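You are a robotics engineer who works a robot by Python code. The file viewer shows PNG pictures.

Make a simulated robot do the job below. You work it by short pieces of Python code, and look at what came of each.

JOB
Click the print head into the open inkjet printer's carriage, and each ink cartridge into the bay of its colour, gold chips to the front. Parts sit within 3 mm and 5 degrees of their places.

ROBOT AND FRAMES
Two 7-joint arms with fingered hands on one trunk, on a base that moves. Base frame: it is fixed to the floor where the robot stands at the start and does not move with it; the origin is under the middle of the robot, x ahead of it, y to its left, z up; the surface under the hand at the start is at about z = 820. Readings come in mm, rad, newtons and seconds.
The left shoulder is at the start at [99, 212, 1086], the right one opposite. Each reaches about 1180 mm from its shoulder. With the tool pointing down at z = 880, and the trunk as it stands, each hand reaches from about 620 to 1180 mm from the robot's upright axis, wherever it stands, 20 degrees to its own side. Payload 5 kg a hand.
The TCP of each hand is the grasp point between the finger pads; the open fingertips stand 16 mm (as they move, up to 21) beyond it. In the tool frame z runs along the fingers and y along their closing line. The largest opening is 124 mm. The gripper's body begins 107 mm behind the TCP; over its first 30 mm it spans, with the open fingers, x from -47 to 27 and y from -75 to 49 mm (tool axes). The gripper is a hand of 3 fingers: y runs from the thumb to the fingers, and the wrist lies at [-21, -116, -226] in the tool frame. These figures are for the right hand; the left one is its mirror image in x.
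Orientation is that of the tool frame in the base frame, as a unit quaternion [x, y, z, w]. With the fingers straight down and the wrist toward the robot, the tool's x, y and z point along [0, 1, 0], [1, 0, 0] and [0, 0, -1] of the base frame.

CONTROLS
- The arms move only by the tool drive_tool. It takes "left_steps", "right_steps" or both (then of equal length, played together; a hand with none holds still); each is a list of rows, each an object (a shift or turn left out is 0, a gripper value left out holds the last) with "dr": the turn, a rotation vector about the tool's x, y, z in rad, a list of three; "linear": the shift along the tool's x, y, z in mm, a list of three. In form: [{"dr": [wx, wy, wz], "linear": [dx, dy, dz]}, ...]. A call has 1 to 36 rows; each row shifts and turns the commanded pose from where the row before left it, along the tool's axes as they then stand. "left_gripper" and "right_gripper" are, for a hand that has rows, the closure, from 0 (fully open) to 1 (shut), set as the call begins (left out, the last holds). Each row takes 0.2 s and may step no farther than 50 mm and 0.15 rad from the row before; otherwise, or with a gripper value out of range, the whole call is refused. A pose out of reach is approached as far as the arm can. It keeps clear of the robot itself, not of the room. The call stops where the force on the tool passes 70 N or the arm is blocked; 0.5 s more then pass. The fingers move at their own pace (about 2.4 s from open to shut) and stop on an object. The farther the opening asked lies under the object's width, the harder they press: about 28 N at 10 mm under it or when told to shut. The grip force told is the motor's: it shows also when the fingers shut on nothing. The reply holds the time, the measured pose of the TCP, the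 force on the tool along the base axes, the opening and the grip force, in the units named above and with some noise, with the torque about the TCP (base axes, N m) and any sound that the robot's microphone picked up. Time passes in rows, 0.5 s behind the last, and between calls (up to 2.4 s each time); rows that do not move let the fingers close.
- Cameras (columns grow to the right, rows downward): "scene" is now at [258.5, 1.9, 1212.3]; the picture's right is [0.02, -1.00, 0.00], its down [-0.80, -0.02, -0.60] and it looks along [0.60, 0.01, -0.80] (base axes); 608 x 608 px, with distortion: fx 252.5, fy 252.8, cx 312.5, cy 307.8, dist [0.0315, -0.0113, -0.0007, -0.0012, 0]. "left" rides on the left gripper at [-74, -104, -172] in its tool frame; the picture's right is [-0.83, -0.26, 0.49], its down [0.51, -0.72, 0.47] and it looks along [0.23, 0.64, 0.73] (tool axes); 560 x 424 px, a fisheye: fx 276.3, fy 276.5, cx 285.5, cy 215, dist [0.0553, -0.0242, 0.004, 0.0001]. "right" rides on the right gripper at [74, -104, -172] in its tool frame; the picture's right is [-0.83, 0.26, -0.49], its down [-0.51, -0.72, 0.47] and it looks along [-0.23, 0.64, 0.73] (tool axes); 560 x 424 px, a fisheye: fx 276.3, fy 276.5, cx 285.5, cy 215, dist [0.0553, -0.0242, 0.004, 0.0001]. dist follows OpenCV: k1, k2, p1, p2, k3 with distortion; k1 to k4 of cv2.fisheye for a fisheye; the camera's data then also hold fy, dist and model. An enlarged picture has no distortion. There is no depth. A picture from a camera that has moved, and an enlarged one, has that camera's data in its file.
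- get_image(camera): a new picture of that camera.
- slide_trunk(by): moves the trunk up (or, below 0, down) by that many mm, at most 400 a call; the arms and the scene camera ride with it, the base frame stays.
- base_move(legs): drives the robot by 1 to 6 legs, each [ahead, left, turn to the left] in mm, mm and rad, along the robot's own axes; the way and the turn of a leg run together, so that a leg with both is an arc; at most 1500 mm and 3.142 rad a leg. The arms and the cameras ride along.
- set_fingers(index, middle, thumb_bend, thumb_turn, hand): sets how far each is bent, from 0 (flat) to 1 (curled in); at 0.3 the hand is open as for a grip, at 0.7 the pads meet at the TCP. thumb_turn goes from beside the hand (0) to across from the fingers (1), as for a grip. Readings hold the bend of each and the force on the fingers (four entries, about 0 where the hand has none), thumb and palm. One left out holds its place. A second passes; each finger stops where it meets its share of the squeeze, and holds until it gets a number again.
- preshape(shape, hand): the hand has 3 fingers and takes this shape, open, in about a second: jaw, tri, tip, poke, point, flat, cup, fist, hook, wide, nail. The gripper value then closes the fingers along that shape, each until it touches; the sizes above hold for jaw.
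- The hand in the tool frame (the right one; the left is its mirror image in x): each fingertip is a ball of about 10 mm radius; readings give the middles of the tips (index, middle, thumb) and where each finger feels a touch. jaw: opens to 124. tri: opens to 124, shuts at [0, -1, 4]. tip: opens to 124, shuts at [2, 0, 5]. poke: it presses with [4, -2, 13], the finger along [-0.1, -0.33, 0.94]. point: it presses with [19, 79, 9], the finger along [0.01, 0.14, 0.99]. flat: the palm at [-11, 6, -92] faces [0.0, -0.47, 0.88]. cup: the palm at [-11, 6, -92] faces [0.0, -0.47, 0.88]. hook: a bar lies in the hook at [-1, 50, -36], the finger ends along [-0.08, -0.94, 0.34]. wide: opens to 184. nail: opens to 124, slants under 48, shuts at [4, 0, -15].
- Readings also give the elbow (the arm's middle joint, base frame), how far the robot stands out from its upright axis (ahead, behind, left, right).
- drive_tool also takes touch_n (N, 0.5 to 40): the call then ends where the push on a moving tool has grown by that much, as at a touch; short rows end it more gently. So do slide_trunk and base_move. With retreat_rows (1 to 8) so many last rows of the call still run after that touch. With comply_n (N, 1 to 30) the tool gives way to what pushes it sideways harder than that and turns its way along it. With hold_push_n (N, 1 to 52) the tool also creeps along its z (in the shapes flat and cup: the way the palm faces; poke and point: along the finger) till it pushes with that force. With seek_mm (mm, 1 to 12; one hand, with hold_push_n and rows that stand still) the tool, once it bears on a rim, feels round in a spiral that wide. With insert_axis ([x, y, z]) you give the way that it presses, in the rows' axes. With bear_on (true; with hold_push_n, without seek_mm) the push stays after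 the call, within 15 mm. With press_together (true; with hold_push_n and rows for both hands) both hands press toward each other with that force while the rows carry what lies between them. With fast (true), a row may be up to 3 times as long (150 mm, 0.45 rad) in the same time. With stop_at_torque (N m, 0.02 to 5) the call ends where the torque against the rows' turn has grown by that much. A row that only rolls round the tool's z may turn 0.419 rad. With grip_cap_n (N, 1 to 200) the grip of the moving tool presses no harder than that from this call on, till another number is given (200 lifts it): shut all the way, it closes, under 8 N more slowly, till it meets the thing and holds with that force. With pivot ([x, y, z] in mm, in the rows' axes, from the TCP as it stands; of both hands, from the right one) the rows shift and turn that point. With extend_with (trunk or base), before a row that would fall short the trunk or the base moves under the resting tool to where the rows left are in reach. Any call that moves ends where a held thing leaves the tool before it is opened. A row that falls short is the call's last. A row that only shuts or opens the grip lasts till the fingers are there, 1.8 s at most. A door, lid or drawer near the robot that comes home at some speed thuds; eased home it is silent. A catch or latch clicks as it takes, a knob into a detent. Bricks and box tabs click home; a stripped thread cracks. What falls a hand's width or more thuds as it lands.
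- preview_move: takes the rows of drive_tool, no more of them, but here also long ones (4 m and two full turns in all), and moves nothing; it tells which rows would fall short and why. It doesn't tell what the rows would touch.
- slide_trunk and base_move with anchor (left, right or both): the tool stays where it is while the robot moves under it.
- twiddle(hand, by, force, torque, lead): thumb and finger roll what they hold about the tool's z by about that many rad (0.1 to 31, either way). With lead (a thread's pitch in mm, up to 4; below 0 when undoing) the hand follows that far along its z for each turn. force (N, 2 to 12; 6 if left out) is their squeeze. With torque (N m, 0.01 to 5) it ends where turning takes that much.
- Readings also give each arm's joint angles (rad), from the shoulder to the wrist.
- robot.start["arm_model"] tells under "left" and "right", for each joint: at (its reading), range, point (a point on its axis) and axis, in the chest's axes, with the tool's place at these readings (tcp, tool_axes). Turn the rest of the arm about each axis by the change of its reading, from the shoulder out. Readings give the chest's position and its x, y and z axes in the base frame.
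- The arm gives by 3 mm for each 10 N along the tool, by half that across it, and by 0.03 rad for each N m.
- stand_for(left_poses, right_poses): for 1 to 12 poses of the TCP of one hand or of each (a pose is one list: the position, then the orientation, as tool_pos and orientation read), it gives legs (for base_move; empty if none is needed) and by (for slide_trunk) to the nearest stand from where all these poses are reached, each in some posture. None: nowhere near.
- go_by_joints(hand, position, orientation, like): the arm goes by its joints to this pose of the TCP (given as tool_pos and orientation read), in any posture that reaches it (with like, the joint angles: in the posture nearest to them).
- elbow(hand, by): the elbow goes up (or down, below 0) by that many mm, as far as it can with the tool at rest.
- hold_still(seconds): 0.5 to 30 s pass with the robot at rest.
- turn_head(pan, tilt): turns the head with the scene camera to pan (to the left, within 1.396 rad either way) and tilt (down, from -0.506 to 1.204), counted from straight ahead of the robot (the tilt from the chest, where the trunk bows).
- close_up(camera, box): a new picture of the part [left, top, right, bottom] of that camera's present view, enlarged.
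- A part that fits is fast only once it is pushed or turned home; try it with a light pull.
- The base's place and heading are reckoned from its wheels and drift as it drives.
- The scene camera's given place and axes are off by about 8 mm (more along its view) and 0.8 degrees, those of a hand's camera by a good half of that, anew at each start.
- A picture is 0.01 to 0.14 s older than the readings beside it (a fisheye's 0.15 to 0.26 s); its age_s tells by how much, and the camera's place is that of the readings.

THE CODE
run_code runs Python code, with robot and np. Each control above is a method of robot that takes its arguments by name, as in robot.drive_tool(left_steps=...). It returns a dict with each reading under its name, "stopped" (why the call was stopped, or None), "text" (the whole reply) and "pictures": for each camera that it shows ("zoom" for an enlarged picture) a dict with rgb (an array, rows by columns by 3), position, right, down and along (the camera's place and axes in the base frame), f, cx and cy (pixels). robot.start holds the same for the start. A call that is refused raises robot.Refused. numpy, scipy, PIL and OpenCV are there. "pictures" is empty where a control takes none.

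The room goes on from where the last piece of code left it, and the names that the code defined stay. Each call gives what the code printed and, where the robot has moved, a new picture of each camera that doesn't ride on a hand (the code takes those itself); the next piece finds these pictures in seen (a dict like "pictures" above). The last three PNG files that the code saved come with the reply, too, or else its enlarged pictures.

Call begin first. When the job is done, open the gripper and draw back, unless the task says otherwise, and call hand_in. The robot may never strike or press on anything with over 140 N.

Request:
begin()

```text
The code runs in /workdir/runs/start0.
clock: 0.0
left_tool_pos: [665.7, 462.2, 1090.5]
left_orientation: [0.708, 0.707, 0.0, 0.0]
left_ft_force: [0.2, -0.4, 0.2]
left_wrist_torque: [0.02, 0.01, 0.01]
left_finger_gap: 123.7
left_grip_force: 0.1
left_shape: jaw
left_bend: [0.3, 0.3, 0.3, 0.97]
left_finger forces: [0.1, 0.0, 0.0, 0.0, 0.0, 0.0]
left_fingertips: [[-9.2, 70.9, 3.8], [15.6, 70.6, 5.1], [0.2, -72.2, 1.6]]
left_joint angles: [1.553, 1.051, -0.122, 1.953, 1.155, -1.913, 0.415]
left_elbow: [310.9, 623.4, 969.3]
right_tool_pos: [680.8, -132.2, 1095.1]
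right_orientation: [0.707, 0.707, 0.0, 0.001]
right_ft_force: [0.9, 0.0, -0.2]
right_wrist_torque: [-0.01, 0.02, 0.0]
right_finger_gap: 123.8
right_grip_force: 0.0
right_shape: jaw
right_bend: [0.3, 0.3, 0.3, 0.97]
right_finger forces: [0.0, 0.0, 0.0, 0.0, 0.0, 0.0]
right_fingertips: [[9.3, 71.8, 4.8], [-15.8, 71.4, 5.8], [-0.1, -71.9, 2.4]]
right_joint angles: [2.028, 0.675, -0.78, 2.091, 1.096, -2.011, 1.054]
right_elbow: [487.1, -492.0, 1042.7]
trunk travel left (down, up): [-275.0, 288.0]
robot x, y, heading: [3.2, 0.1, -0.004]
stands out: [777.0, 297.0, 718.0, 584.0]
chest position: [82.9, 0.4, 1097.7]
chest axes: [[0.8074, 0.0, -0.59], [0.0, 1.0, 0.0], [0.59, 0.0, 0.8074]]
head pan, tilt: [0.024, 0.922]
at 0 s; pictures: scene
```

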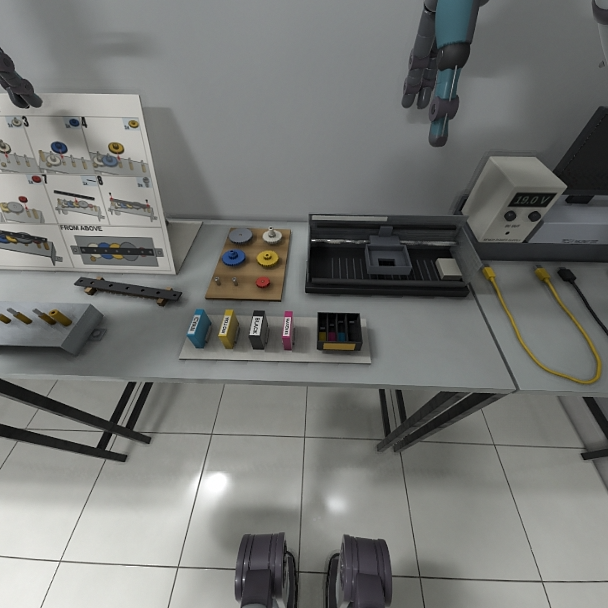

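```python
from PIL import Image
import json
print(robot.start.keys())
for k,v in robot.start['pictures']['scene'].items():
    if k!='rgb': print(k,v)
def save(p,name):
    Image.fromarray(p['rgb']).save(name)
r=robot.close_up(camera='scene',box=[170,270,290,390]); z1=r['pictures']['zoom']; save(z1,'a.png')
r=robot.close_up(camera='scene',box=[280,280,380,380]); z2=r['pictures']['zoom']; save(z2,'b.png')
r=robot.close_up(camera='scene',box=[300,170,480,350]); z3=r['pictures']['zoom']; save(z3,'c.png')
print({k:v for k,v in z3.items() if k!='rgb'}, z3['rgb'].shape)
print(robot.start['arm_model'])
```

```text
dict_keys(['stopped', 'text', 'clock', 'left_tool_pos', 'left_orientation', 'left_ft_force', 'left_wrist_torque', 'left_finger_gap', 'left_grip_force', 'left_shape', 'left_bend', 'left_finger forces', 'left_fingertips', 'left_joint angles', 'left_elbow', 'right_tool_pos', 'right_orientation', 'right_ft_force', 'right_wrist_torque', 'right_finger_gap', 'right_grip_force', 'right_shape', 'right_bend', 'right_finger forces', 'right_fingertips', 'right_joint angles', 'right_elbow', 'trunk travel left (down, up)', 'robot x, y, heading', 'stands out', 'chest position', 'chest axes', 'head pan, tilt', 'pictures', 'arm_model'])
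position [ 258.5    1.9 1212.3]
right [ 0.0239 -0.9997  0.    ]
down [-0.7961 -0.0191 -0.6048]
along [ 0.6046  0.0145 -0.7964]
f 252.5
cx 312.5
cy 307.8
fy 252.8
dist [ 0.0315 -0.0113 -0.0007 -0.0012  0.    ]
model radial
age_s 0.047
{'position': array([ 258.5,    1.9, 1212.3]), 'right': array([ 0.0239, -0.9997,  0.    ]), 'down': array([-0.7961, -0.0191, -0.6048]), 'along': array([ 0.6046,  0.0145, -0.7964]), 'f': 860.3, 'cx': 42.5, 'cy': 464.5, 'age_s': 0.047} (608, 608, 3)
{'left': {'at': [1.55264, 1.05051, -0.12165, 1.95233, 1.15488, -1.91271, 0.41469], 'range': [[-1.15192, 2.96706], [-0.40143, 2.56563], [-2.56563, 2.56563], [0.03491, 2.51327], [-2.86234, 2.86234], [-2.00713, 2.00713], [-3.00197, 3.00197]], 'point': [[20.0, 127.9, 0.0], [20.0, 211.7, 0.0], [91.3, 336.3, -1.3], [262.2, 624.7, 31.3], [270.4, 599.2, 174.6], [249.2, 485.4, 451.6], [301.8, 485.3, 435.7]], 'axis': [[0.0, -1.0, 0.0], [0.0181, 0.0, 0.9998], [-0.497, -0.8677, 0.009], [0.8589, -0.4934, -0.137], [0.0707, 0.3791, -0.9226], [-0.1169, -0.9154, -0.3851], [-0.957, 0.0001, 0.2902]], 'slides': [False, False, False, False, False, False, False], 'tcp': [475.7, 464.0, 337.8], 'tool_axes': [[0.0, 1.0, -0.0006], [0.8077, 0.0004, 0.5896], [0.5896, -0.0004, -0.8077]]}, 'right': {'at': [2.02842, 0.67579, -0.78034, 2.09038, 1.09642, -2.0101, 1.05435], 'range': [[-1.15192, 2.96706], [-0.40143, 2.56563], [-2.56563, 2.56563], [0.03491, 2.51327], [-2.86234, 2.86234], [-2.00713, 2.00713], [-3.00197, 3.00197]], 'point': [[20.0, -128.0, 0.0], [20.0, -211.7, 0.0], [120.5, -301.5, 49.5], [357.8, -491.2, 194.8], [341.8, -389.7, 298.2], [258.5, -153.4, 463.7], [311.2, -153.4, 447.8]], 'axis': [[0.0, -1.0, 0.0], [0.4419, 0.0, -0.8971], [0.7, -0.6255, 0.3448], [-0.7096, -0.5545, 0.4348], [-0.2774, 0.787, 0.551], [0.252, -0.4939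, 0.8322], [0.9571, -0.0001, -0.2898]], 'slides': [False, False, False, False, False, False, False], 'tcp': [485.1, -132.1, 349.9], 'tool_axes': [[0.0001, 1.0, 0.0001], [0.8075, -0.0001, 0.5899], [0.5899, 0.0, -0.8075]]}}
at 0 s; pictures: a.png, b.png, c.png
```

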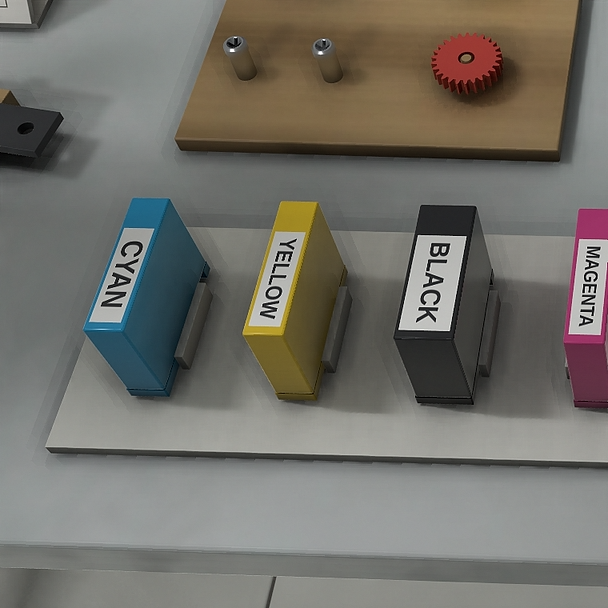

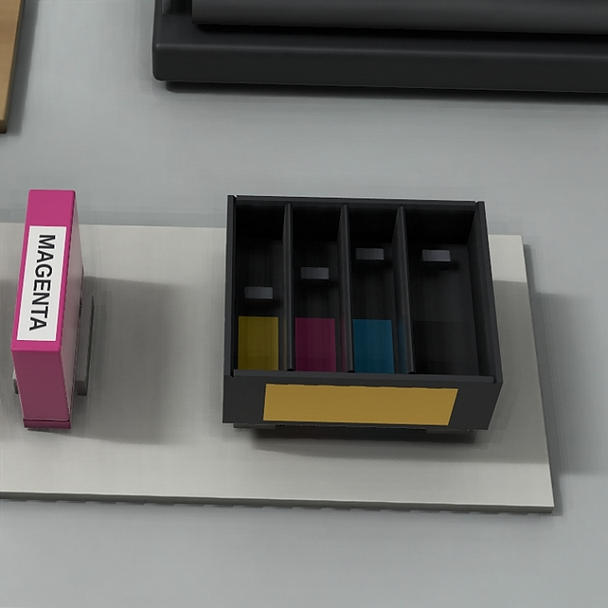

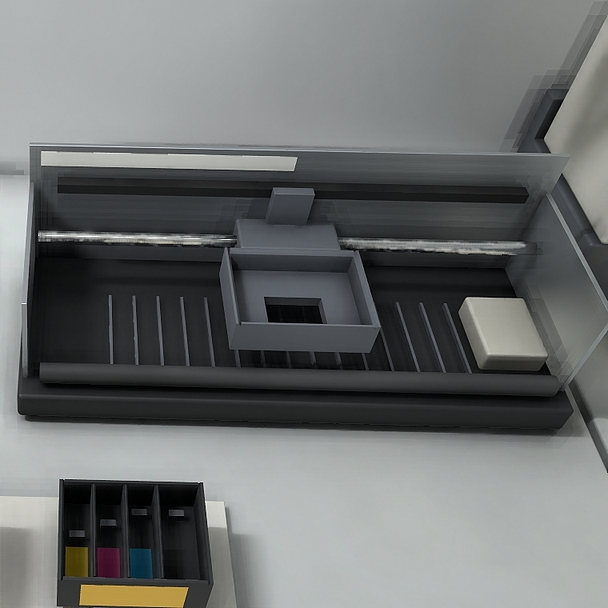

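```python
import time, cv2
from scipy.spatial.transform import Rotation as Rot
from PIL import ImageDraw
np.set_printoptions(precision=2,suppress=True,linewidth=160)
def camR(p): 
    M=np.array([p['right'],p['down'],p['along']],float).T
    u,s,vt=np.linalg.svd(M); return u@vt
def Kof(p): return np.array([[p['f'],0,p['cx']],[0,p.get('fy',p['f']),p['cy']],[0,0,1.]])
def ray_c(p,uv):
    uv=np.array(uv,float).reshape(-1,1,2)
    m=p.get('model')
    if m=='radial': n=cv2.undistortPoints(uv,Kof(p),np.array(p['dist'],float))
    elif m is not None: n=cv2.fisheye.undistortPoints(uv,Kof(p),np.array(p['dist'],float)[:4])
    else: n=(uv-[p['cx'],p['cy']])/p['f']
    n=n.reshape(-1,2); d=np.c_[n,np.ones(len(n))]
    return d/np.linalg.norm(d,axis=1)[:,None]
def ray(p,uv): return ray_c(p,uv)@camR(p).T
def onz(p,uv,z):
    d=ray(p,uv); t=(z-p['position'][2])/d[:,2]
    return p['position']+d*t[:,None]
def proj(p,X):
    X=np.array(X,float).reshape(-1,3); c=(X-p['position'])@camR(p)
    m=p.get('model')
    if m=='radial': return cv2.projectPoints(c,np.zeros(3),np.zeros(3),Kof(p),np.array(p['dist'],float))[0].reshape(-1,2)
    if m is not None: return cv2.fisheye.projectPoints(c.reshape(-1,1,3),np.zeros(3),np.zeros(3),Kof(p),np.array(p['dist'],float)[:4])[0].reshape(-1,2)
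    return c[:,:2]/c[:,2:]*p['f']+[p['cx'],p['cy']]
print('mat',onz(z1,[(47,449)],824), onz(z2,[(553,507),(523,236)],824))
print('head top',onz(z2,[(228,195),(485,202),(502,381),(224,375)],865))
print('cyan top',onz(z1,[(132,198),(169,198),(124,331),(84,329)],875))
print('yellow top',onz(z1,[(281,202),(318,202),(284,335),(243,333)],875))
print('black top',onz(z1,[(421,205),(476,206),(453,338),(394,336)],875))
print('mag top',onz(z2,[(30,190),(76,191),(60,350),(11,348)],875))
print('carriage',onz(z3,[(222,249),(358,251),(380,327),(235,323)],880))
print('printer base',onz(z3,[(18,415),(570,430)],820))
print(robot.start['text'])
```

```text
mat [[441.52 227.92 824.  ]] [[440.38 -90.47 824.  ]
 [529.99 -91.65 824.  ]]
head top [[513.34  -0.6  865.  ]
 [512.64 -72.36 865.  ]
 [455.79 -71.66 865.  ]
 [455.84  -0.25 865.  ]]
cyan top [[507.36 200.92 875.  ]
 [507.65 188.76 875.  ]
 [456.93 188.11 875.  ]
 [457.34 200.53 875.  ]]
yellow top [[506.9  151.57 875.  ]
 [507.19 139.44 875.  ]
 [456.7  139.03 875.  ]
 [457.1  151.67 875.  ]]
black top [[506.78 105.47 875.  ]
 [506.81  87.41 875.  ]
 [456.88  87.48 875.  ]
 [457.15 105.52 875.  ]]
mag top [[506.4   53.48 875.  ]
 [506.37  40.91 875.  ]
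 [456.37  41.38 875.  ]
 [456.66  53.83 875.  ]]
carriage [[ 675.4   -95.66  880.  ]
 [ 675.48 -176.73  880.  ]
 [ 610.53 -176.03  880.  ]
 [ 611.79  -96.36  880.  ]]
printer base [[ 593.2    24.59  820.  ]
 [ 589.38 -301.8   820.  ]]
clock: 0.0
left_tool_pos: [665.7, 462.2, 1090.5]
left_orientation: [0.708, 0.707, 0.0, 0.0]
left_ft_force: [0.2, -0.4, 0.2]
left_wrist_torque: [0.02, 0.01, 0.01]
left_finger_gap: 123.7
left_grip_force: 0.1
left_shape: jaw
left_bend: [0.3, 0.3, 0.3, 0.97]
left_finger forces: [0.1, 0.0, 0.0, 0.0, 0.0, 0.0]
left_fingertips: [[-9.2, 70.9, 3.8], [15.6, 70.6, 5.1], [0.2, -72.2, 1.6]]
left_joint angles: [1.553, 1.051, -0.122, 1.953, 1.155, -1.913, 0.415]
left_elbow: [310.9, 623.4, 969.3]
right_tool_pos: [680.8, -132.2, 1095.1]
right_orientation: [0.707, 0.707, 0.0, 0.001]
right_ft_force: [0.9, 0.0, -0.2]
right_wrist_torque: [-0.01, 0.02, 0.0]
right_finger_gap: 123.8
right_grip_force: 0.0
right_shape: jaw
right_bend: [0.3, 0.3, 0.3, 0.97]
right_finger forces: [0.0, 0.0, 0.0, 0.0, 0.0, 0.0]
right_fingertips: [[9.3, 71.8, 4.8], [-15.8, 71.4, 5.8], [-0.1, -71.9, 2.4]]
right_joint angles: [2.028, 0.675, -0.78, 2.091, 1.096, -2.011, 1.054]
right_elbow: [487.1, -492.0, 1042.7]
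trunk travel left (down, up): [-275.0, 288.0]
robot x, y, heading: [3.2, 0.1, -0.004]
stands out: [777.0, 297.0, 718.0, 584.0]
chest position: [82.9, 0.4, 1097.7]
chest axes: [[0.8074, 0.0, -0.59], [0.0, 1.0, 0.0], [0.59, 0.0, 0.8074]]
head pan, tilt: [0.024, 0.922]
at 0 s; pictures: none, as the robot has not moved
```

```python
r=robot.get_image(camera='right'); pr=r['pictures']['right']; save(pr,'a.png')
r=robot.get_image(camera='left'); pl=r['pictures']['left']; save(pl,'b.png')
print({k:v for k,v in pr.items() if k!='rgb'})
print(r.keys())
```

```text
{'position': array([ 577. ,  -58.5, 1266.4]), 'right': array([ 0.26, -0.83,  0.49]), 'down': array([-0.72, -0.51, -0.47]), 'along': array([ 0.64, -0.23, -0.73]), 'f': 276.3, 'cx': 285.5, 'cy': 215.0, 'fy': 276.5, 'dist': array([ 0.06, -0.02,  0.  ,  0.  ]), 'model': 'fisheye', 'age_s': 0.249}
dict_keys(['stopped', 'text', 'taken', 'pictures'])
at 0 s; pictures: a.png, b.png
```

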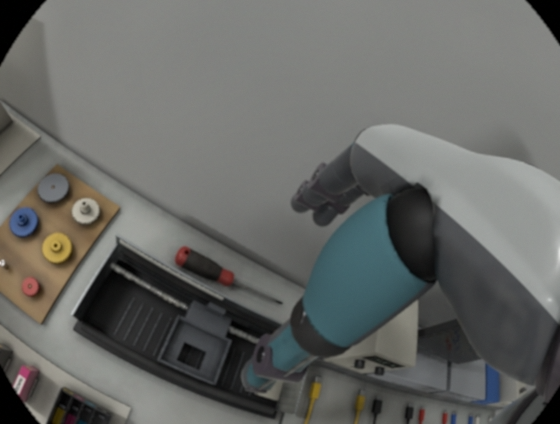

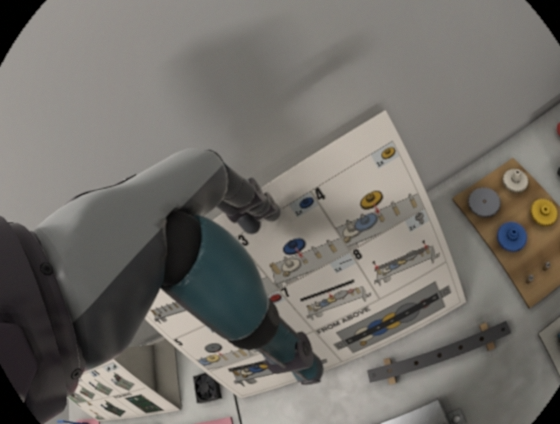

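```python
r=robot.close_up(camera='scene',box=[345,210,430,295]); z4=r['pictures']['zoom']; save(z4,'a.png')
r=robot.close_up(camera='right',box=[140,280,260,400]); z5=r['pictures']['zoom']; save(z5,'b.png')
r=robot.close_up(camera='right',box=[0,340,130,424]); z6=r['pictures']['zoom']; save(z6,'c.png')
qd=[0.7071,0.7071,0,0]
poses=[[482,195,870]+qd,[482,47,870]+qd,[485,-36,860]+qd,[643,-136,890]+qd,[643,-136,990]+qd,[482,195,980]+qd]
print(robot.stand_for(right_poses=poses)['text'])
print(robot.stand_for(left_poses=poses)['text'])
print(robot.stand_for(right_poses=poses[2:5])['text'])
```

```text
legs: [[0.0, -75.0, 0.0]]
by: 0.0
legs: [[0.0, 0.0, 0.262]]
by: 200.0
legs: [[0.0, -75.0, 0.0]]
by: 0.0
at 0 s; pictures: scene, a.png, b.png, c.png
```

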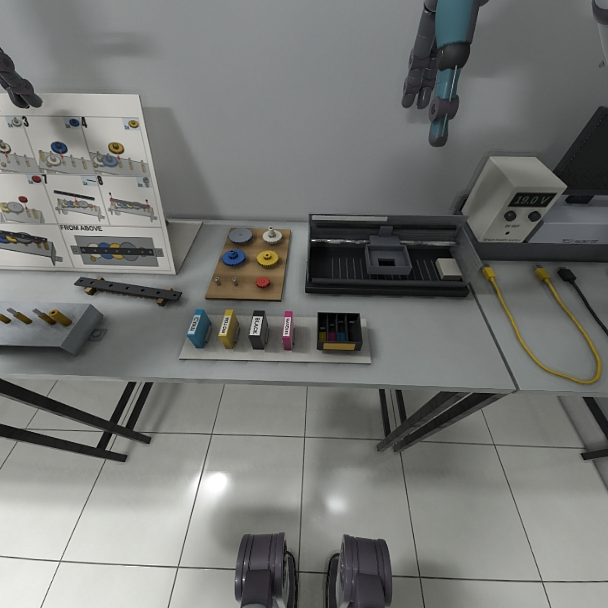

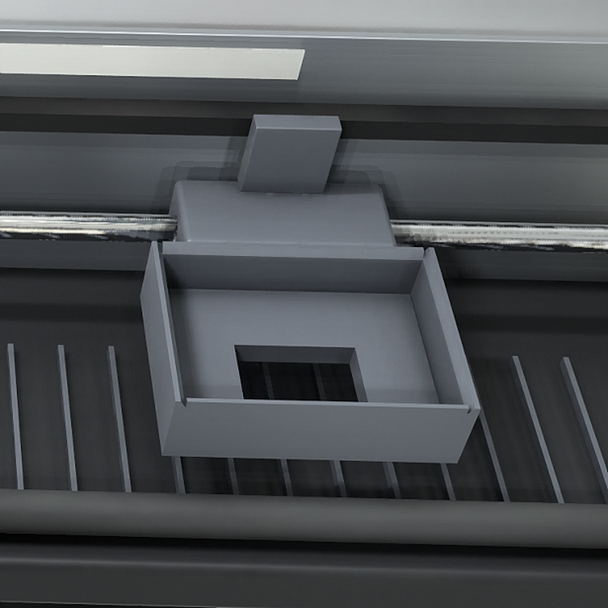

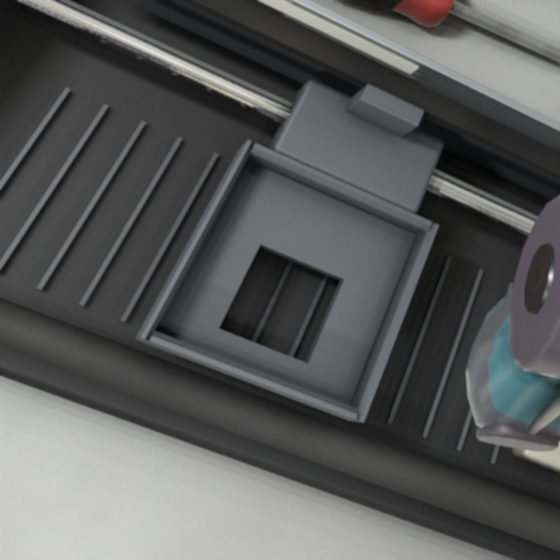

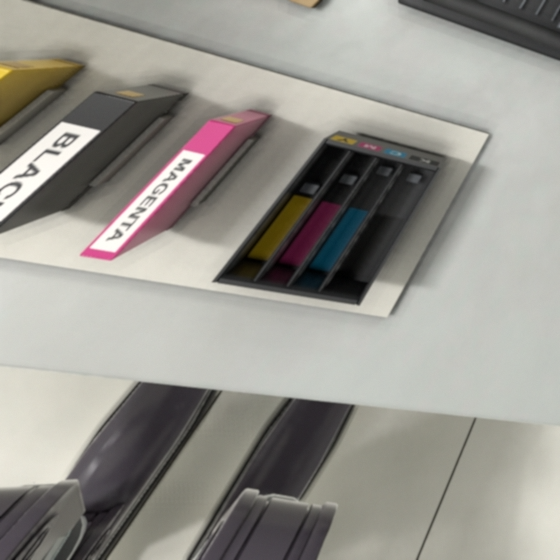

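```python
AM=robot.start['arm_model']
from scipy.optimize import least_squares
def fk_chest(hand,q):
    m=AM[hand]; R=np.eye(3); t=np.zeros(3); pts=[]
    for i in range(7):
        a=np.array(m['axis'][i]); a=a/np.linalg.norm(a); p=np.array(m['point'][i])
        pts.append(R@p+t)
        Ri=Rot.from_rotvec(a*(q[i]-m['at'][i])).as_matrix()
        t=R@(p-Ri@p)+t; R=R@Ri
    return R@np.array(m['tcp'])+t, R@np.array(m['tool_axes']).T, np.array(pts)
def fk(hand,q,chest):
    cp,cR=chest; p,R,pts=fk_chest(hand,q); return cp+cR@p, cR@R, pts@cR.T+cp
def chest_of(r): return np.array(r['chest position']), np.array(r['chest axes']).T
ch0=chest_of(robot.start)
print(fk('right',robot.start['right_joint angles'],ch0))
R0=np.array([[0,1,0],[1,0,0],[0,0,-1.]]).T
def Ryaw(deg): return Rot.from_euler('z',deg,degrees=True).as_matrix()@R0
def ik(hand,p,R,chest,q0,w=0.0):
    rg=np.array(AM[hand]['range'])
    def f(q):
        pp,RR,_=fk(hand,q,chest)
        return np.r_[pp-p,200*Rot.from_matrix(RR@R.T).as_rotvec(),w*(q-q0)]
    s=least_squares(f,np.clip(q0,rg[:,0]+1e-3,rg[:,1]-1e-3),bounds=(rg[:,0],rg[:,1]),max_nfev=60)
    return s.x,np.linalg.norm(s.fun[:6])
def quat(R): return list(Rot.from_matrix(R).as_quat())
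for hand in ('right','left'):
  for name,P in (('cyan',[482,195,875]),('mag',[482,47,875]),('head',[485,-36,860]),('carr',[643,-136,900])):
    for yaw in (-90,0,90,180):
        t=robot.stand_for(**{hand+'_poses':[P+quat(Ryaw(yaw)),[P[0],P[1],P[2]+80]+quat(Ryaw(yaw))]})
        print(hand,name,yaw,t.get('legs'),t.get('by'))
```

```text
(array([ 680.75, -131.42, 1093.88]), array([[-0.,  1., -0.],
       [ 1.,  0., -0.],
       [-0., -0., -1.]]), array([[  99.05, -127.6 , 1085.9 ],
       [  99.05, -211.3 , 1085.9 ],
       [ 209.46, -301.01, 1066.51],
       [ 486.92, -490.5 , 1043.69],
       [ 534.87, -388.96, 1136.64],
       [ 564.95, -152.66, 1319.46],
       [ 598.12, -152.66, 1275.53]]))
right cyan -90 [] 0.0
right cyan 0 [] 0.0
right cyan 90 [] 0.0
right cyan 180 [] 0.0
right mag -90 [] 0.0
right mag 0 [] 0.0
right mag 90 [] 0.0
right mag 180 [] 0.0
right head -90 [] 0.0
right head 0 [[0.0, -75.0, 0.0]] 0.0
right head 90 [] 0.0
right head 180 [] 0.0
right carr -90 [] 0.0
right carr 0 [] 0.0
right carr 90 [] 0.0
right carr 180 [] 0.0
left cyan -90 [] 0.0
left cyan 0 [[0.0, 0.0, 0.262]] -200.0
left cyan 90 [] 0.0
left cyan 180 [] 0.0
left mag -90 [] 0.0
left mag 0 [] 200.0
left mag 90 [] 0.0
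left mag 180 [] 0.0
left head -90 [] 0.0
left head 0 [] 100.0
left head 90 [] 0.0
left head 180 [] 0.0
left carr -90 [] 0.0
left carr 0 [] 100.0
left carr 90 [] 200.0
left carr 180 [[0.0, 0.0, -0.262]] 0.0
at 0 s; pictures: scene
```

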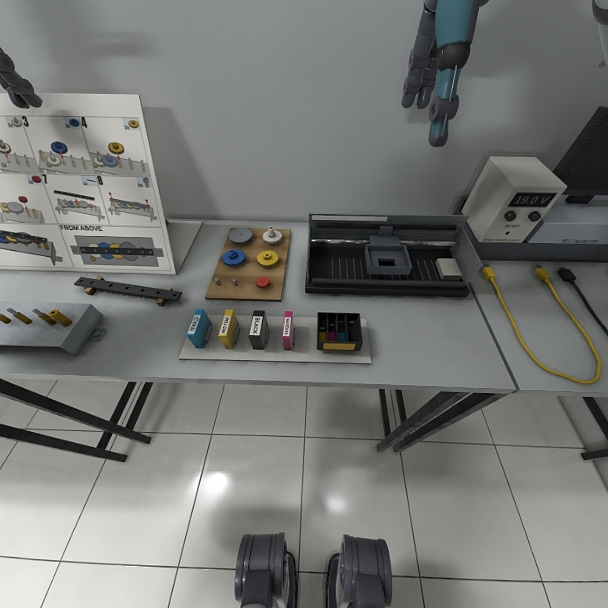

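```python
def brief(r,hand='right'):
    print('stopped',r.get('stopped'),'| pos',r[hand+'_tool_pos'],'q',r[hand+'_orientation'],'F',r[hand+'_ft_force'],'T',r[hand+'_wrist_torque'],'gap',r[hand+'_finger_gap'],'gf',r[hand+'_grip_force'])
    print('   joints',r[hand+'_joint angles'],'elbow',r[hand+'_elbow'],'chest',r['chest position'])
def zoom_at(cam,X,half,base=None):
    p=base if base is not None else robot.get_image(camera=cam)['pictures'][cam]
    u,v=proj(p,X)[0]; H,W=p['rgb'].shape[:2]
    l=int(round(np.clip(u-half,0,W-2*half))); t=int(round(np.clip(v-half,0,H-2*half)))
    return robot.close_up(camera=cam,box=[l,t,l+2*half,t+2*half])['pictures']['zoom']
chests={0:ch0}
r=robot.slide_trunk(by=140); print(r['text']); chests[140]=chest_of(r)
r=robot.slide_trunk(by=140); print(r['text']); chests[280]=chest_of(r)
```

```text
clock: 2.2
left_tool_pos: [666.5, 463.5, 1229.0]
left_orientation: [0.707, 0.707, -0.001, -0.001]
left_ft_force: [0.8, 0.1, -0.1]
left_wrist_torque: [0.01, -0.02, -0.03]
left_finger_gap: 123.7
left_grip_force: 0.0
left_shape: jaw
left_bend: [0.3, 0.3, 0.3, 0.97]
left_finger forces: [0.0, 0.0, 0.0, 0.0, 0.1, 0.0]
left_fingertips: [[-9.2, 70.9, 3.8], [15.6, 70.6, 5.1], [0.2, -72.2, 1.6]]
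left_joint angles: [1.506, 1.051, -0.216, 1.892, 1.152, -1.885, 0.407]
left_elbow: [301.3, 621.9, 1116.4]
right_tool_pos: [681.5, -132.5, 1233.5]
right_orientation: [0.707, 0.707, -0.002, -0.001]
right_ft_force: [0.2, -0.8, -0.7]
right_wrist_torque: [0.03, 0.01, -0.01]
right_finger_gap: 123.6
right_grip_force: 0.1
right_shape: jaw
right_bend: [0.3, 0.3, 0.3, 0.97]
right_finger forces: [0.0, 0.0, 0.0, 0.1, 0.0, 0.1]
right_fingertips: [[9.3, 71.8, 4.8], [-15.8, 71.4, 5.8], [-0.1, -71.9, 2.4]]
right_joint angles: [1.897, 0.642, -0.764, 2.025, 1.059, -2.012, 1.0]
right_elbow: [472.5, -478.4, 1173.3]
trunk travel left (down, up): [-415.0, 148.0]
robot x, y, heading: [3.3, 0.1, -0.004]
stands out: [778.0, 266.0, 716.0, 571.0]
chest position: [59.6, 0.7, 1227.8]
chest axes: [[0.8759, -0.0001, -0.4824], [0.0, 1.0, -0.0001], [0.4824, 0.0001, 0.8759]]
head pan, tilt: [0.024, 0.922]
clock: 4.5
left_tool_pos: [668.3, 465.4, 1366.3]
left_orientation: [0.707, 0.707, -0.002, 0.001]
left_ft_force: [0.1, 0.9, 1.2]
left_wrist_torque: [0.01, 0.05, 0.03]
left_finger_gap: 123.7
left_grip_force: 0.1
left_shape: jaw
left_bend: [0.3, 0.3, 0.3, 0.97]
left_finger forces: [0.0, 0.0, 0.0, 0.0, 0.0, 0.1]
left_fingertips: [[-9.2, 70.9, 3.8], [15.6, 70.6, 5.1], [0.2, -72.2, 1.6]]
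left_joint angles: [1.236, 0.983, -0.333, 1.754, 1.07, -1.81, 0.347]
left_elbow: [272.1, 601.6, 1269.3]
right_tool_pos: [683.8, -131.8, 1370.1]
right_orientation: [0.706, 0.708, 0.0, -0.002]
right_ft_force: [0.2, 0.1, -0.1]
right_wrist_torque: [-0.02, 0.03, 0.03]
right_finger_gap: 123.6
right_grip_force: 0.1
right_shape: jaw
right_bend: [0.3, 0.3, 0.3, 0.97]
right_finger forces: [0.1, 0.0, 0.0, 0.1, 0.0, 0.0]
right_fingertips: [[9.3, 71.8, 4.8], [-15.8, 71.4, 5.8], [-0.1, -71.9, 2.4]]
right_joint angles: [1.484, 0.562, -0.714, 1.88, 0.913, -1.976, 0.852]
right_elbow: [423.3, -447.8, 1297.4]
trunk travel left (down, up): [-555.0, 8.0]
robot x, y, heading: [3.2, 0.1, -0.004]
stands out: [779.0, 260.0, 696.0, 540.0]
chest position: [-6.1, 0.4, 1373.5]
chest axes: [[0.9875, -0.0001, -0.1576], [0.0001, 1.0, -0.0002], [0.1576, 0.0002, 0.9875]]
head pan, tilt: [0.024, 0.922]
at 4 s; pictures: scene
```

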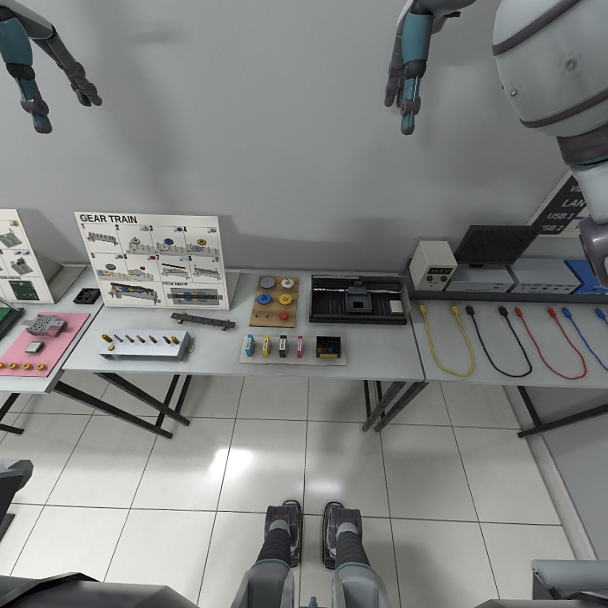

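```python
s280=seen['scene']
print({k:v for k,v in s280.items() if k!='rgb'})
zh=[zoom_at('scene',X,50,s280) for X in ([485,60,850],[643,-136,860])]
rng=np.random.default_rng(0)
def sols(hand,P,R,chest,n=25):
    rg=np.array(AM[hand]['range']); out=[]
    for i in range(n):
        q0=rg[:,0]+rng.random(7)*(rg[:,1]-rg[:,0])
        q,e=ik(hand,np.array(P,float),R,chest,q0)
        if e<1:
            marg=np.min(np.minimum(q-rg[:,0],rg[:,1]-q))
            out.append((marg,q,fk(hand,q,chest)[2][3]))
    out.sort(key=lambda a:-a[0]); return out
t0=time.time()
for tr in (0,140):
  for name,P in (('mag',[482,47,875]),('carr',[643,-136,900])):
    for yaw in (-90,0,90,180):
        o=sols('right',P,Ryaw(yaw),chests[tr],15)
        print(tr,name,yaw,len(o))
        for a in o[:2]: print('     ',round(a[0],2),a[1],a[2].round())
print(time.time()-t0)
```

```text
{'position': array([ 123.2,    2.2, 1523.2]), 'right': array([ 0.02, -1.  ,  0.  ]), 'down': array([-0.8 , -0.02, -0.6 ]), 'along': array([ 0.6 ,  0.01, -0.8 ]), 'f': 252.5, 'cx': 312.5, 'cy': 307.8, 'fy': 252.8, 'dist': array([ 0.03, -0.01, -0.  , -0.  ,  0.  ]), 'model': 'radial', 'age_s': 0.034}
0 mag -90 3
      0.01 [ 2.41  0.18 -1.71  2.1  -1.23  1.99  0.36] [ 567. -260. 1178.]
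      0.01 [ 2.96 -0.04 -2.15  2.1  -0.95  1.43  0.06] [ 459. -164. 1400.]
0 mag 0 4
      0.01 [ 2.2   0.43 -1.52  2.51 -2.12  1.89 -1.17] [ 549. -378. 1087.]
      0.01 [ 2.15  0.43 -1.48  2.51 -2.14  1.93 -1.2 ] [ 549. -376. 1064.]
0 mag 90 4
      0.18 [ 1.64  0.59 -0.92  2.33  1.43 -1.45 -0.02] [ 461. -452.  882.]
      0.18 [ 1.87  0.7  -1.18  2.33  1.5  -1.22  0.01] [ 472. -492.  974.]
0 mag 180 4
      0.44 [ 2.5   0.38 -1.86  1.96  2.42 -1.39 -1.78] [ 539. -357. 1210.]
      0.37 [ 2.17  0.41 -1.5   1.96 -0.93  1.64  1.59] [ 551. -371. 1073.]
0 carr -90 4
      0.01 [ 2.52  0.57 -1.85  2.    1.64 -2.    2.93] [ 503. -439. 1207.]
      0.0 [ 2.52  0.57 -1.85  2.    1.64 -2.    2.93] [ 503. -439. 1207.]
0 carr 0 11
      0.19 [ 2.07  0.94 -1.32  2.32 -2.16  1.58 -1.82] [ 407. -578. 1055.]
      0.19 [ 1.79  0.86 -0.99  2.32 -2.24  1.75 -1.94] [ 412. -555.  969.]
0 carr 90 9
      0.54 [ 1.75  0.9  -0.91  1.97  1.78 -1.41 -0.57] [ 397. -568.  967.]
      0.51 [ 2.12  1.   -1.38  1.97 -1.19  1.17  2.49] [ 388. -594. 1069.]
0 carr 180 5
      0.14 [ 2.33  0.65 -1.66  1.68  2.24 -1.87 -2.04] [ 498. -473. 1133.]
      0.05 [ 2.2   0.65 -1.48  1.68 -0.97  1.96  1.17] [ 501. -473. 1088.]
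140 mag -90 1
      0.38 [ 2.36  0.05 -2.09  2.03 -1.32  1.62  0.26] [ 542. -203. 1337.]
140 mag 0 7
      0.09 [ 1.66  0.47 -1.54  2.42 -2.59  1.91 -1.39] [ 482. -398. 1041.]
      0.09 [ 2.43  0.23 -2.21  2.42  0.84 -1.37  2.37] [ 527. -293. 1363.]
140 mag 90 9
      0.27 [ 1.95  0.73 -1.73  2.25  1.37 -0.8  -0.05] [ 453. -504. 1164.]
      0.17 [ 1.09  0.48 -0.77  2.25 -1.99  1.56  2.84] [ 340. -409.  869.]
140 mag 180 4
      0.39 [ 1.84  0.41 -1.56  1.88 -1.15  1.62  1.48] [ 519. -367. 1115.]
      0.38 [ 1.83  0.41 -1.55  1.88 -1.16  1.63  1.49] [ 518. -367. 1111.]
140 carr -90 5
      0.19 [ 2.28  0.5  -2.02  1.93 -1.64  1.82 -0.19] [ 506. -414. 1292.]
      0.02 [ 2.1   0.56 -1.81  1.93  1.39 -1.99  2.93] [ 501. -435. 1223.]
140 carr 0 10
      0.26 [ 1.73  0.93 -1.41  2.25 -2.43  1.44 -1.81] [ 375. -573. 1117.]
      0.26 [ 1.36  0.84 -0.98  2.25 -2.52  1.61 -2.02] [ 349. -546. 1009.]
140 carr 90 6
      0.62 [ 1.65  0.94 -1.23  1.9   1.76 -1.14 -0.74] [ 365. -577. 1102.]
      0.6 [ 1.64  0.94 -1.21  1.9  -1.39  1.15  2.4 ] [ 364. -576. 1098.]
140 carr 180 8
      0.12 [ 1.89  0.62 -1.49  1.59  1.97 -1.89 -2.09] [ 481. -459. 1144.]
      0.04 [ 1.8   0.61 -1.37  1.59 -1.23  1.96  1.09] [ 476. -456. 1113.]
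32.50437355041504
at 4 s; pictures: 050_zoom.png, 051_zoom.png
```

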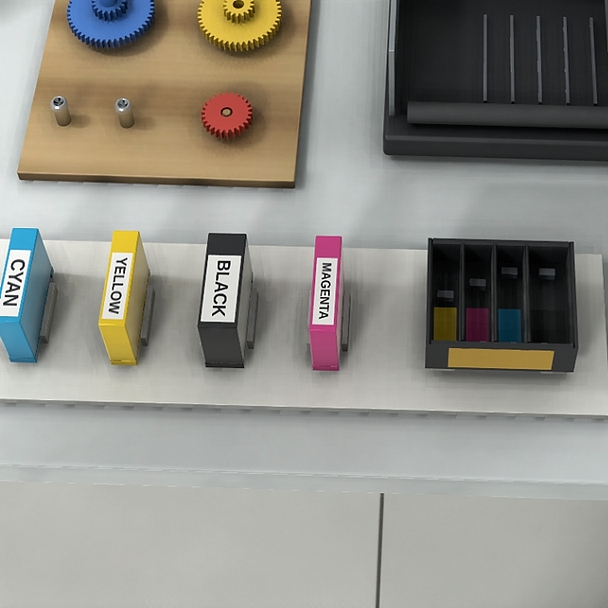

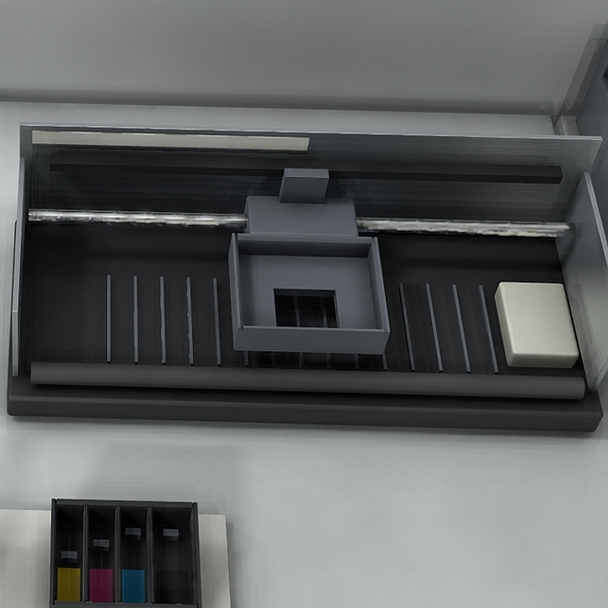

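```python
LAST={}
def upd(r):
    global LAST
    if 'right_tool_pos' in r: LAST=r
    return r
def state(sec=0.5): return upd(robot.hold_still(seconds=sec))
def pose(hand,r=None):
    r=r or LAST
    return np.array(r[hand+'_tool_pos'],float), Rot.from_quat(r[hand+'_orientation']).as_matrix()
def rows_between(p0,R0_,wps,lin=35,ang=0.12):
    rows=[]; p,R=np.array(p0,float),R0_
    for (p1,R1) in wps:
        p1=np.array(p1,float); rv=Rot.from_matrix(R.T@R1).as_rotvec()
        n=int(max(1,np.ceil(np.linalg.norm(p1-p)/lin),np.ceil(np.linalg.norm(rv)/ang)))
        dp=(p1-p)/n
        for i in range(n):
            rows.append({'dr':[float(v) for v in rv/n],'linear':[float(v) for v in R.T@dp]})
            R=R@Rot.from_rotvec(rv/n).as_matrix(); p=p+dp
    return rows
def preview(hand,wps,**k):
    p,R=pose(hand); rows=rows_between(p,R,wps,lin=k.get('lin',100),ang=k.get('ang',0.3))
    return robot.preview_move(**{hand+'_steps':rows})['text']
def move(hand,wps,lin=35,ang=0.12,grip=None,quiet=False,**kw):
    p,R=pose(hand); rows=rows_between(p,R,wps,lin,ang)
    for i in range(0,len(rows),36):
        a={hand+'_steps':rows[i:i+36]}
        if grip is not None: a[hand+'_gripper']=grip
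        r=upd(robot.drive_tool(**a,**kw))
        if r['stopped']: break
    p,R=pose(hand)
    if not quiet:
        brief(r,hand); print('   err',p-np.array(wps[-1][0]),np.degrees(Rot.from_matrix(R@wps[-1][1].T).as_rotvec()))
    return r
state()
p,R=pose('left')
print(preview('left',[(p+[-40,0,0],R)]))
r=move('left',[(p+[-40,0,0],R)])
r=upd(robot.slide_trunk(by=-140)); s140=robot.get_image(camera='scene')['pictures']['scene']
zm=[zoom_at('scene',X,50,s140) for X in ([485,60,850],[643,-136,860])]
r=upd(robot.slide_trunk(by=-140)); print(r['text'])
```

```text
every row is in reach
left fingertips at the last pose, as now bent (base frame): [[697.0, 455.0, 1366.0], [697.0, 480.0, 1365.0], [554.0, 464.0, 1368.0]]
stopped None | pos [624.5, 465.2, 1369.9] q [0.707, 0.707, -0.001, -0.001] F [-0.5, -0.8, 0.1] T [0.03, 0.01, 0.0] gap 123.8 gf 0.0
   joints [1.194, 1.082, -0.326, 1.85, 1.162, -1.792, 0.408] elbow [227.9, 628.6, 1280.8] chest [-7.5, -0.2, 1374.8]
   err [-2.2  0.8  0.6] [ 0.08  0.41 -0.  ]
clock: 11.3
left_tool_pos: [625.5, 464.7, 1092.6]
left_orientation: [0.706, 0.708, 0.003, 0.0]
left_ft_force: [0.2, -0.5, -0.9]
left_wrist_torque: [-0.03, -0.04, -0.01]
left_finger_gap: 123.8
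left_grip_force: 0.0
left_shape: jaw
left_bend: [0.3, 0.3, 0.3, 0.97]
left_finger forces: [0.0, 0.0, 0.1, 0.1, 0.1, 0.1]
left_fingertips: [[-9.2, 70.9, 3.8], [15.6, 70.6, 5.1], [0.2, -72.2, 1.6]]
left_joint angles: [1.494, 1.225, -0.131, 2.039, 1.302, -1.803, 0.496]
left_elbow: [249.2, 657.1, 1004.8]
right_tool_pos: [682.1, -132.7, 1095.6]
right_orientation: [0.706, 0.708, -0.003, -0.001]
right_ft_force: [0.3, 0.0, -0.2]
right_wrist_torque: [0.01, 0.03, 0.0]
right_finger_gap: 123.6
right_grip_force: 0.0
right_shape: jaw
right_bend: [0.3, 0.3, 0.3, 0.97]
right_finger forces: [0.0, 0.0, 0.0, 0.0, 0.0, 0.1]
right_fingertips: [[9.3, 71.8, 4.8], [-15.8, 71.4, 5.8], [-0.1, -71.9, 2.4]]
right_joint angles: [2.035, 0.674, -0.782, 2.086, 1.103, -2.014, 1.052]
right_elbow: [490.4, -491.3, 1045.0]
trunk travel left (down, up): [-275.0, 288.0]
robot x, y, heading: [3.2, 0.1, -0.004]
stands out: [776.0, 297.0, 752.0, 584.0]
chest position: [83.1, -0.5, 1096.8]
chest axes: [[0.8069, 0.0, -0.5906], [0.0, 1.0, 0.0], [0.5906, 0.0, 0.8069]]
head pan, tilt: [0.024, 0.922]
at 11 s; pictures: scene, 057_zoom.png, 058_zoom.png
```

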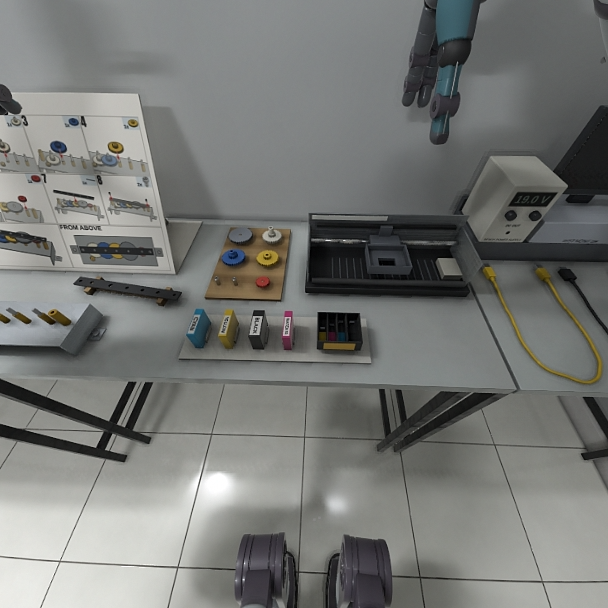

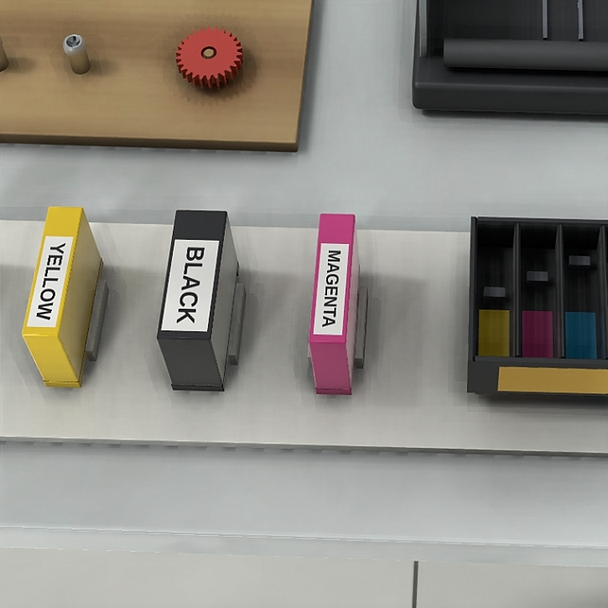

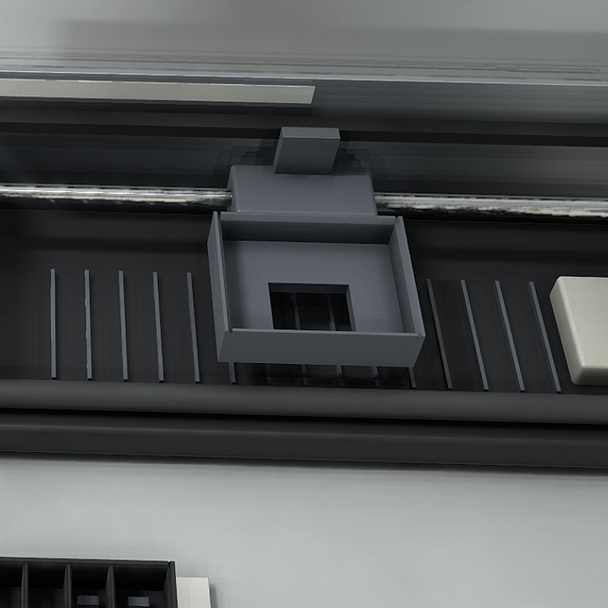

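```python
print(preview('right',[([660,-136,1000],Ryaw(0)),([643,-136,900],Ryaw(0)),([650,-136,1000],Ryaw(0))]))
print(preview('right',[([660,-136,1000],Ryaw(0)),([560,-80,1000],Ryaw(90)),([485,-36,980],Ryaw(180)),([485,-36,860],Ryaw(180))]))
print(preview('right',[([660,-136,1000],Ryaw(0)),([560,-80,1000],Ryaw(90)),([485,195,980],Ryaw(180)),([485,195,860],Ryaw(180))]))
```

```text
every row is in reach
right fingertips at the last pose, as now bent (base frame): [[720.0, -126.0, 995.0], [721.0, -151.0, 994.0], [577.0, -135.0, 996.0]]
every row is in reach
right fingertips at the last pose, as now bent (base frame): [[414.0, -43.0, 854.0], [413.0, -18.0, 853.0], [557.0, -35.0, 857.0]]
every row is in reach
right fingertips at the last pose, as now bent (base frame): [[415.0, 188.0, 854.0], [414.0, 213.0, 854.0], [558.0, 196.0, 857.0]]
at 11 s; pictures: scene
```

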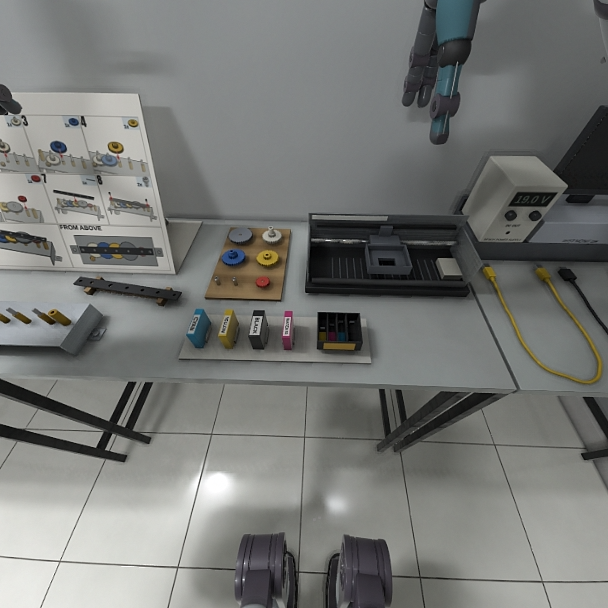

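```python
V={}
def shot(name,cam,X,half,fn=None):
    z=zoom_at(cam,X,half); z=dict(z); z['cam']=cam; z['tool']={h:pose(h) for h in ('left','right')}; z['chest']=chest_of(LAST)
    V[name]=z
    save(z,fn or ('v_'+name+'.png')); return z
state()
shot('s_head','scene',[485,-36,850],36); shot('s_carr','scene',[643,-136,870],36); shot('s_cy','scene',[482,170,850],42); shot('s_km','scene',[482,70,850],42)
r=move('right',[([650,-136,990],Ryaw(0))])
state()
p=robot.get_image(camera='right')['pictures']['right']; save(p,'a.png')
shot('r0_carr','right',[643,-136,870],60)
print(proj(p,[[485,-36,860]]))
```

```text
stopped None | pos [650.3, -136.4, 989.6] q [0.708, 0.706, -0.001, -0.001] F [-0.4, 0.3, 0.8] T [0.04, 0.01, 0.01] gap 123.6 gf 0.1
   joints [2.049, 0.869, -1.066, 2.264, 1.1, -1.758, 1.223] elbow [429.8, -555.6, 1054.1] chest [82.5, 0.2, 1098.5]
   err [ 0.3 -0.4 -0.4] [ 0.    0.16 -0.16]
[[ 83.83 402.57]]
at 14 s; pictures: scene, v_s_km.png, a.png, v_r0_carr.png
```

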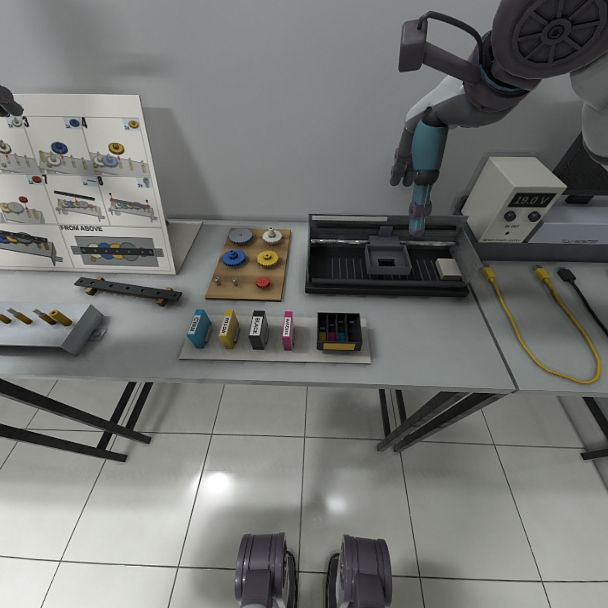

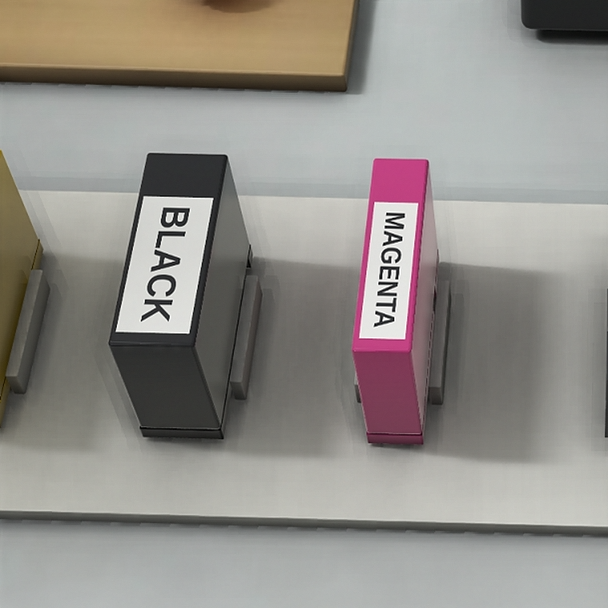

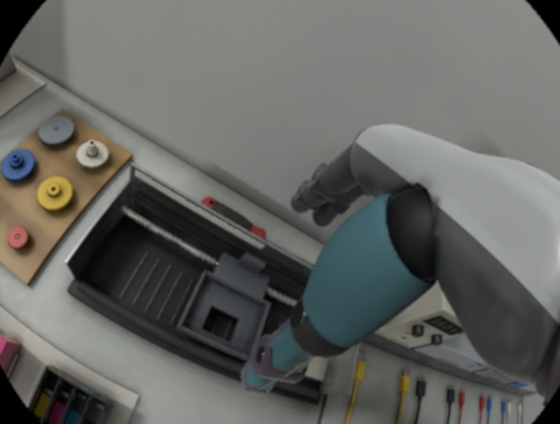

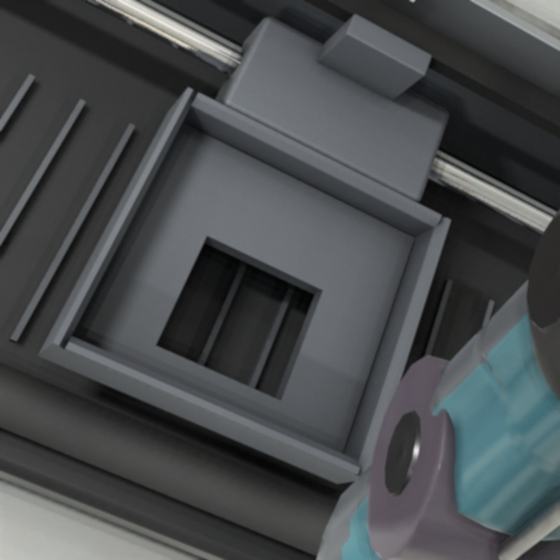

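```python
shot('r0_head','right',[485,-36,850],55)
r=move('right',[([610,-120,990],Ryaw(45))]); state()
shot('r45_head','right',[485,-36,850],55); shot('r45_carr','right',[643,-136,870],60)
r=move('right',[([560,-80,990],Ryaw(90))]); state()
p=robot.get_image(camera='right')['pictures']['right']; save(p,'a.png')
shot('r90_head','right',[485,-36,850],55); shot('r90_carr','right',[643,-136,870],60)
```

```text
stopped None | pos [610.5, -119.1, 989.2] q [0.382, 0.924, 0.001, 0.0] F [-0.2, 0.7, -0.3] T [0.0, 0.02, 0.02] gap 123.6 gf 0.2
   joints [1.976, 0.981, -0.972, 2.253, 1.449, -1.386, 0.449] elbow [386.6, -592.4, 1040.5] chest [82.4, -0.1, 1096.1]
   err [ 0.5  0.9 -0.8] [ 0.11 -0.04  0.08]
stopped None | pos [558.9, -80.1, 991.6] q [-0.003, 1.0, 0.001, 0.001] F [0.0, -0.3, -0.6] T [0.01, -0.01, -0.04] gap 123.6 gf 0.1
   joints [1.909, 0.866, -0.909, 2.159, 1.852, -1.417, -0.295] elbow [422.4, -561.1, 1014.0] chest [82.6, -1.3, 1099.9]
   err [-1.1 -0.1  1.6] [ 0.11 -0.11  0.34]
at 18 s; pictures: scene, a.png, v_r90_head.png, v_r90_carr.png
```

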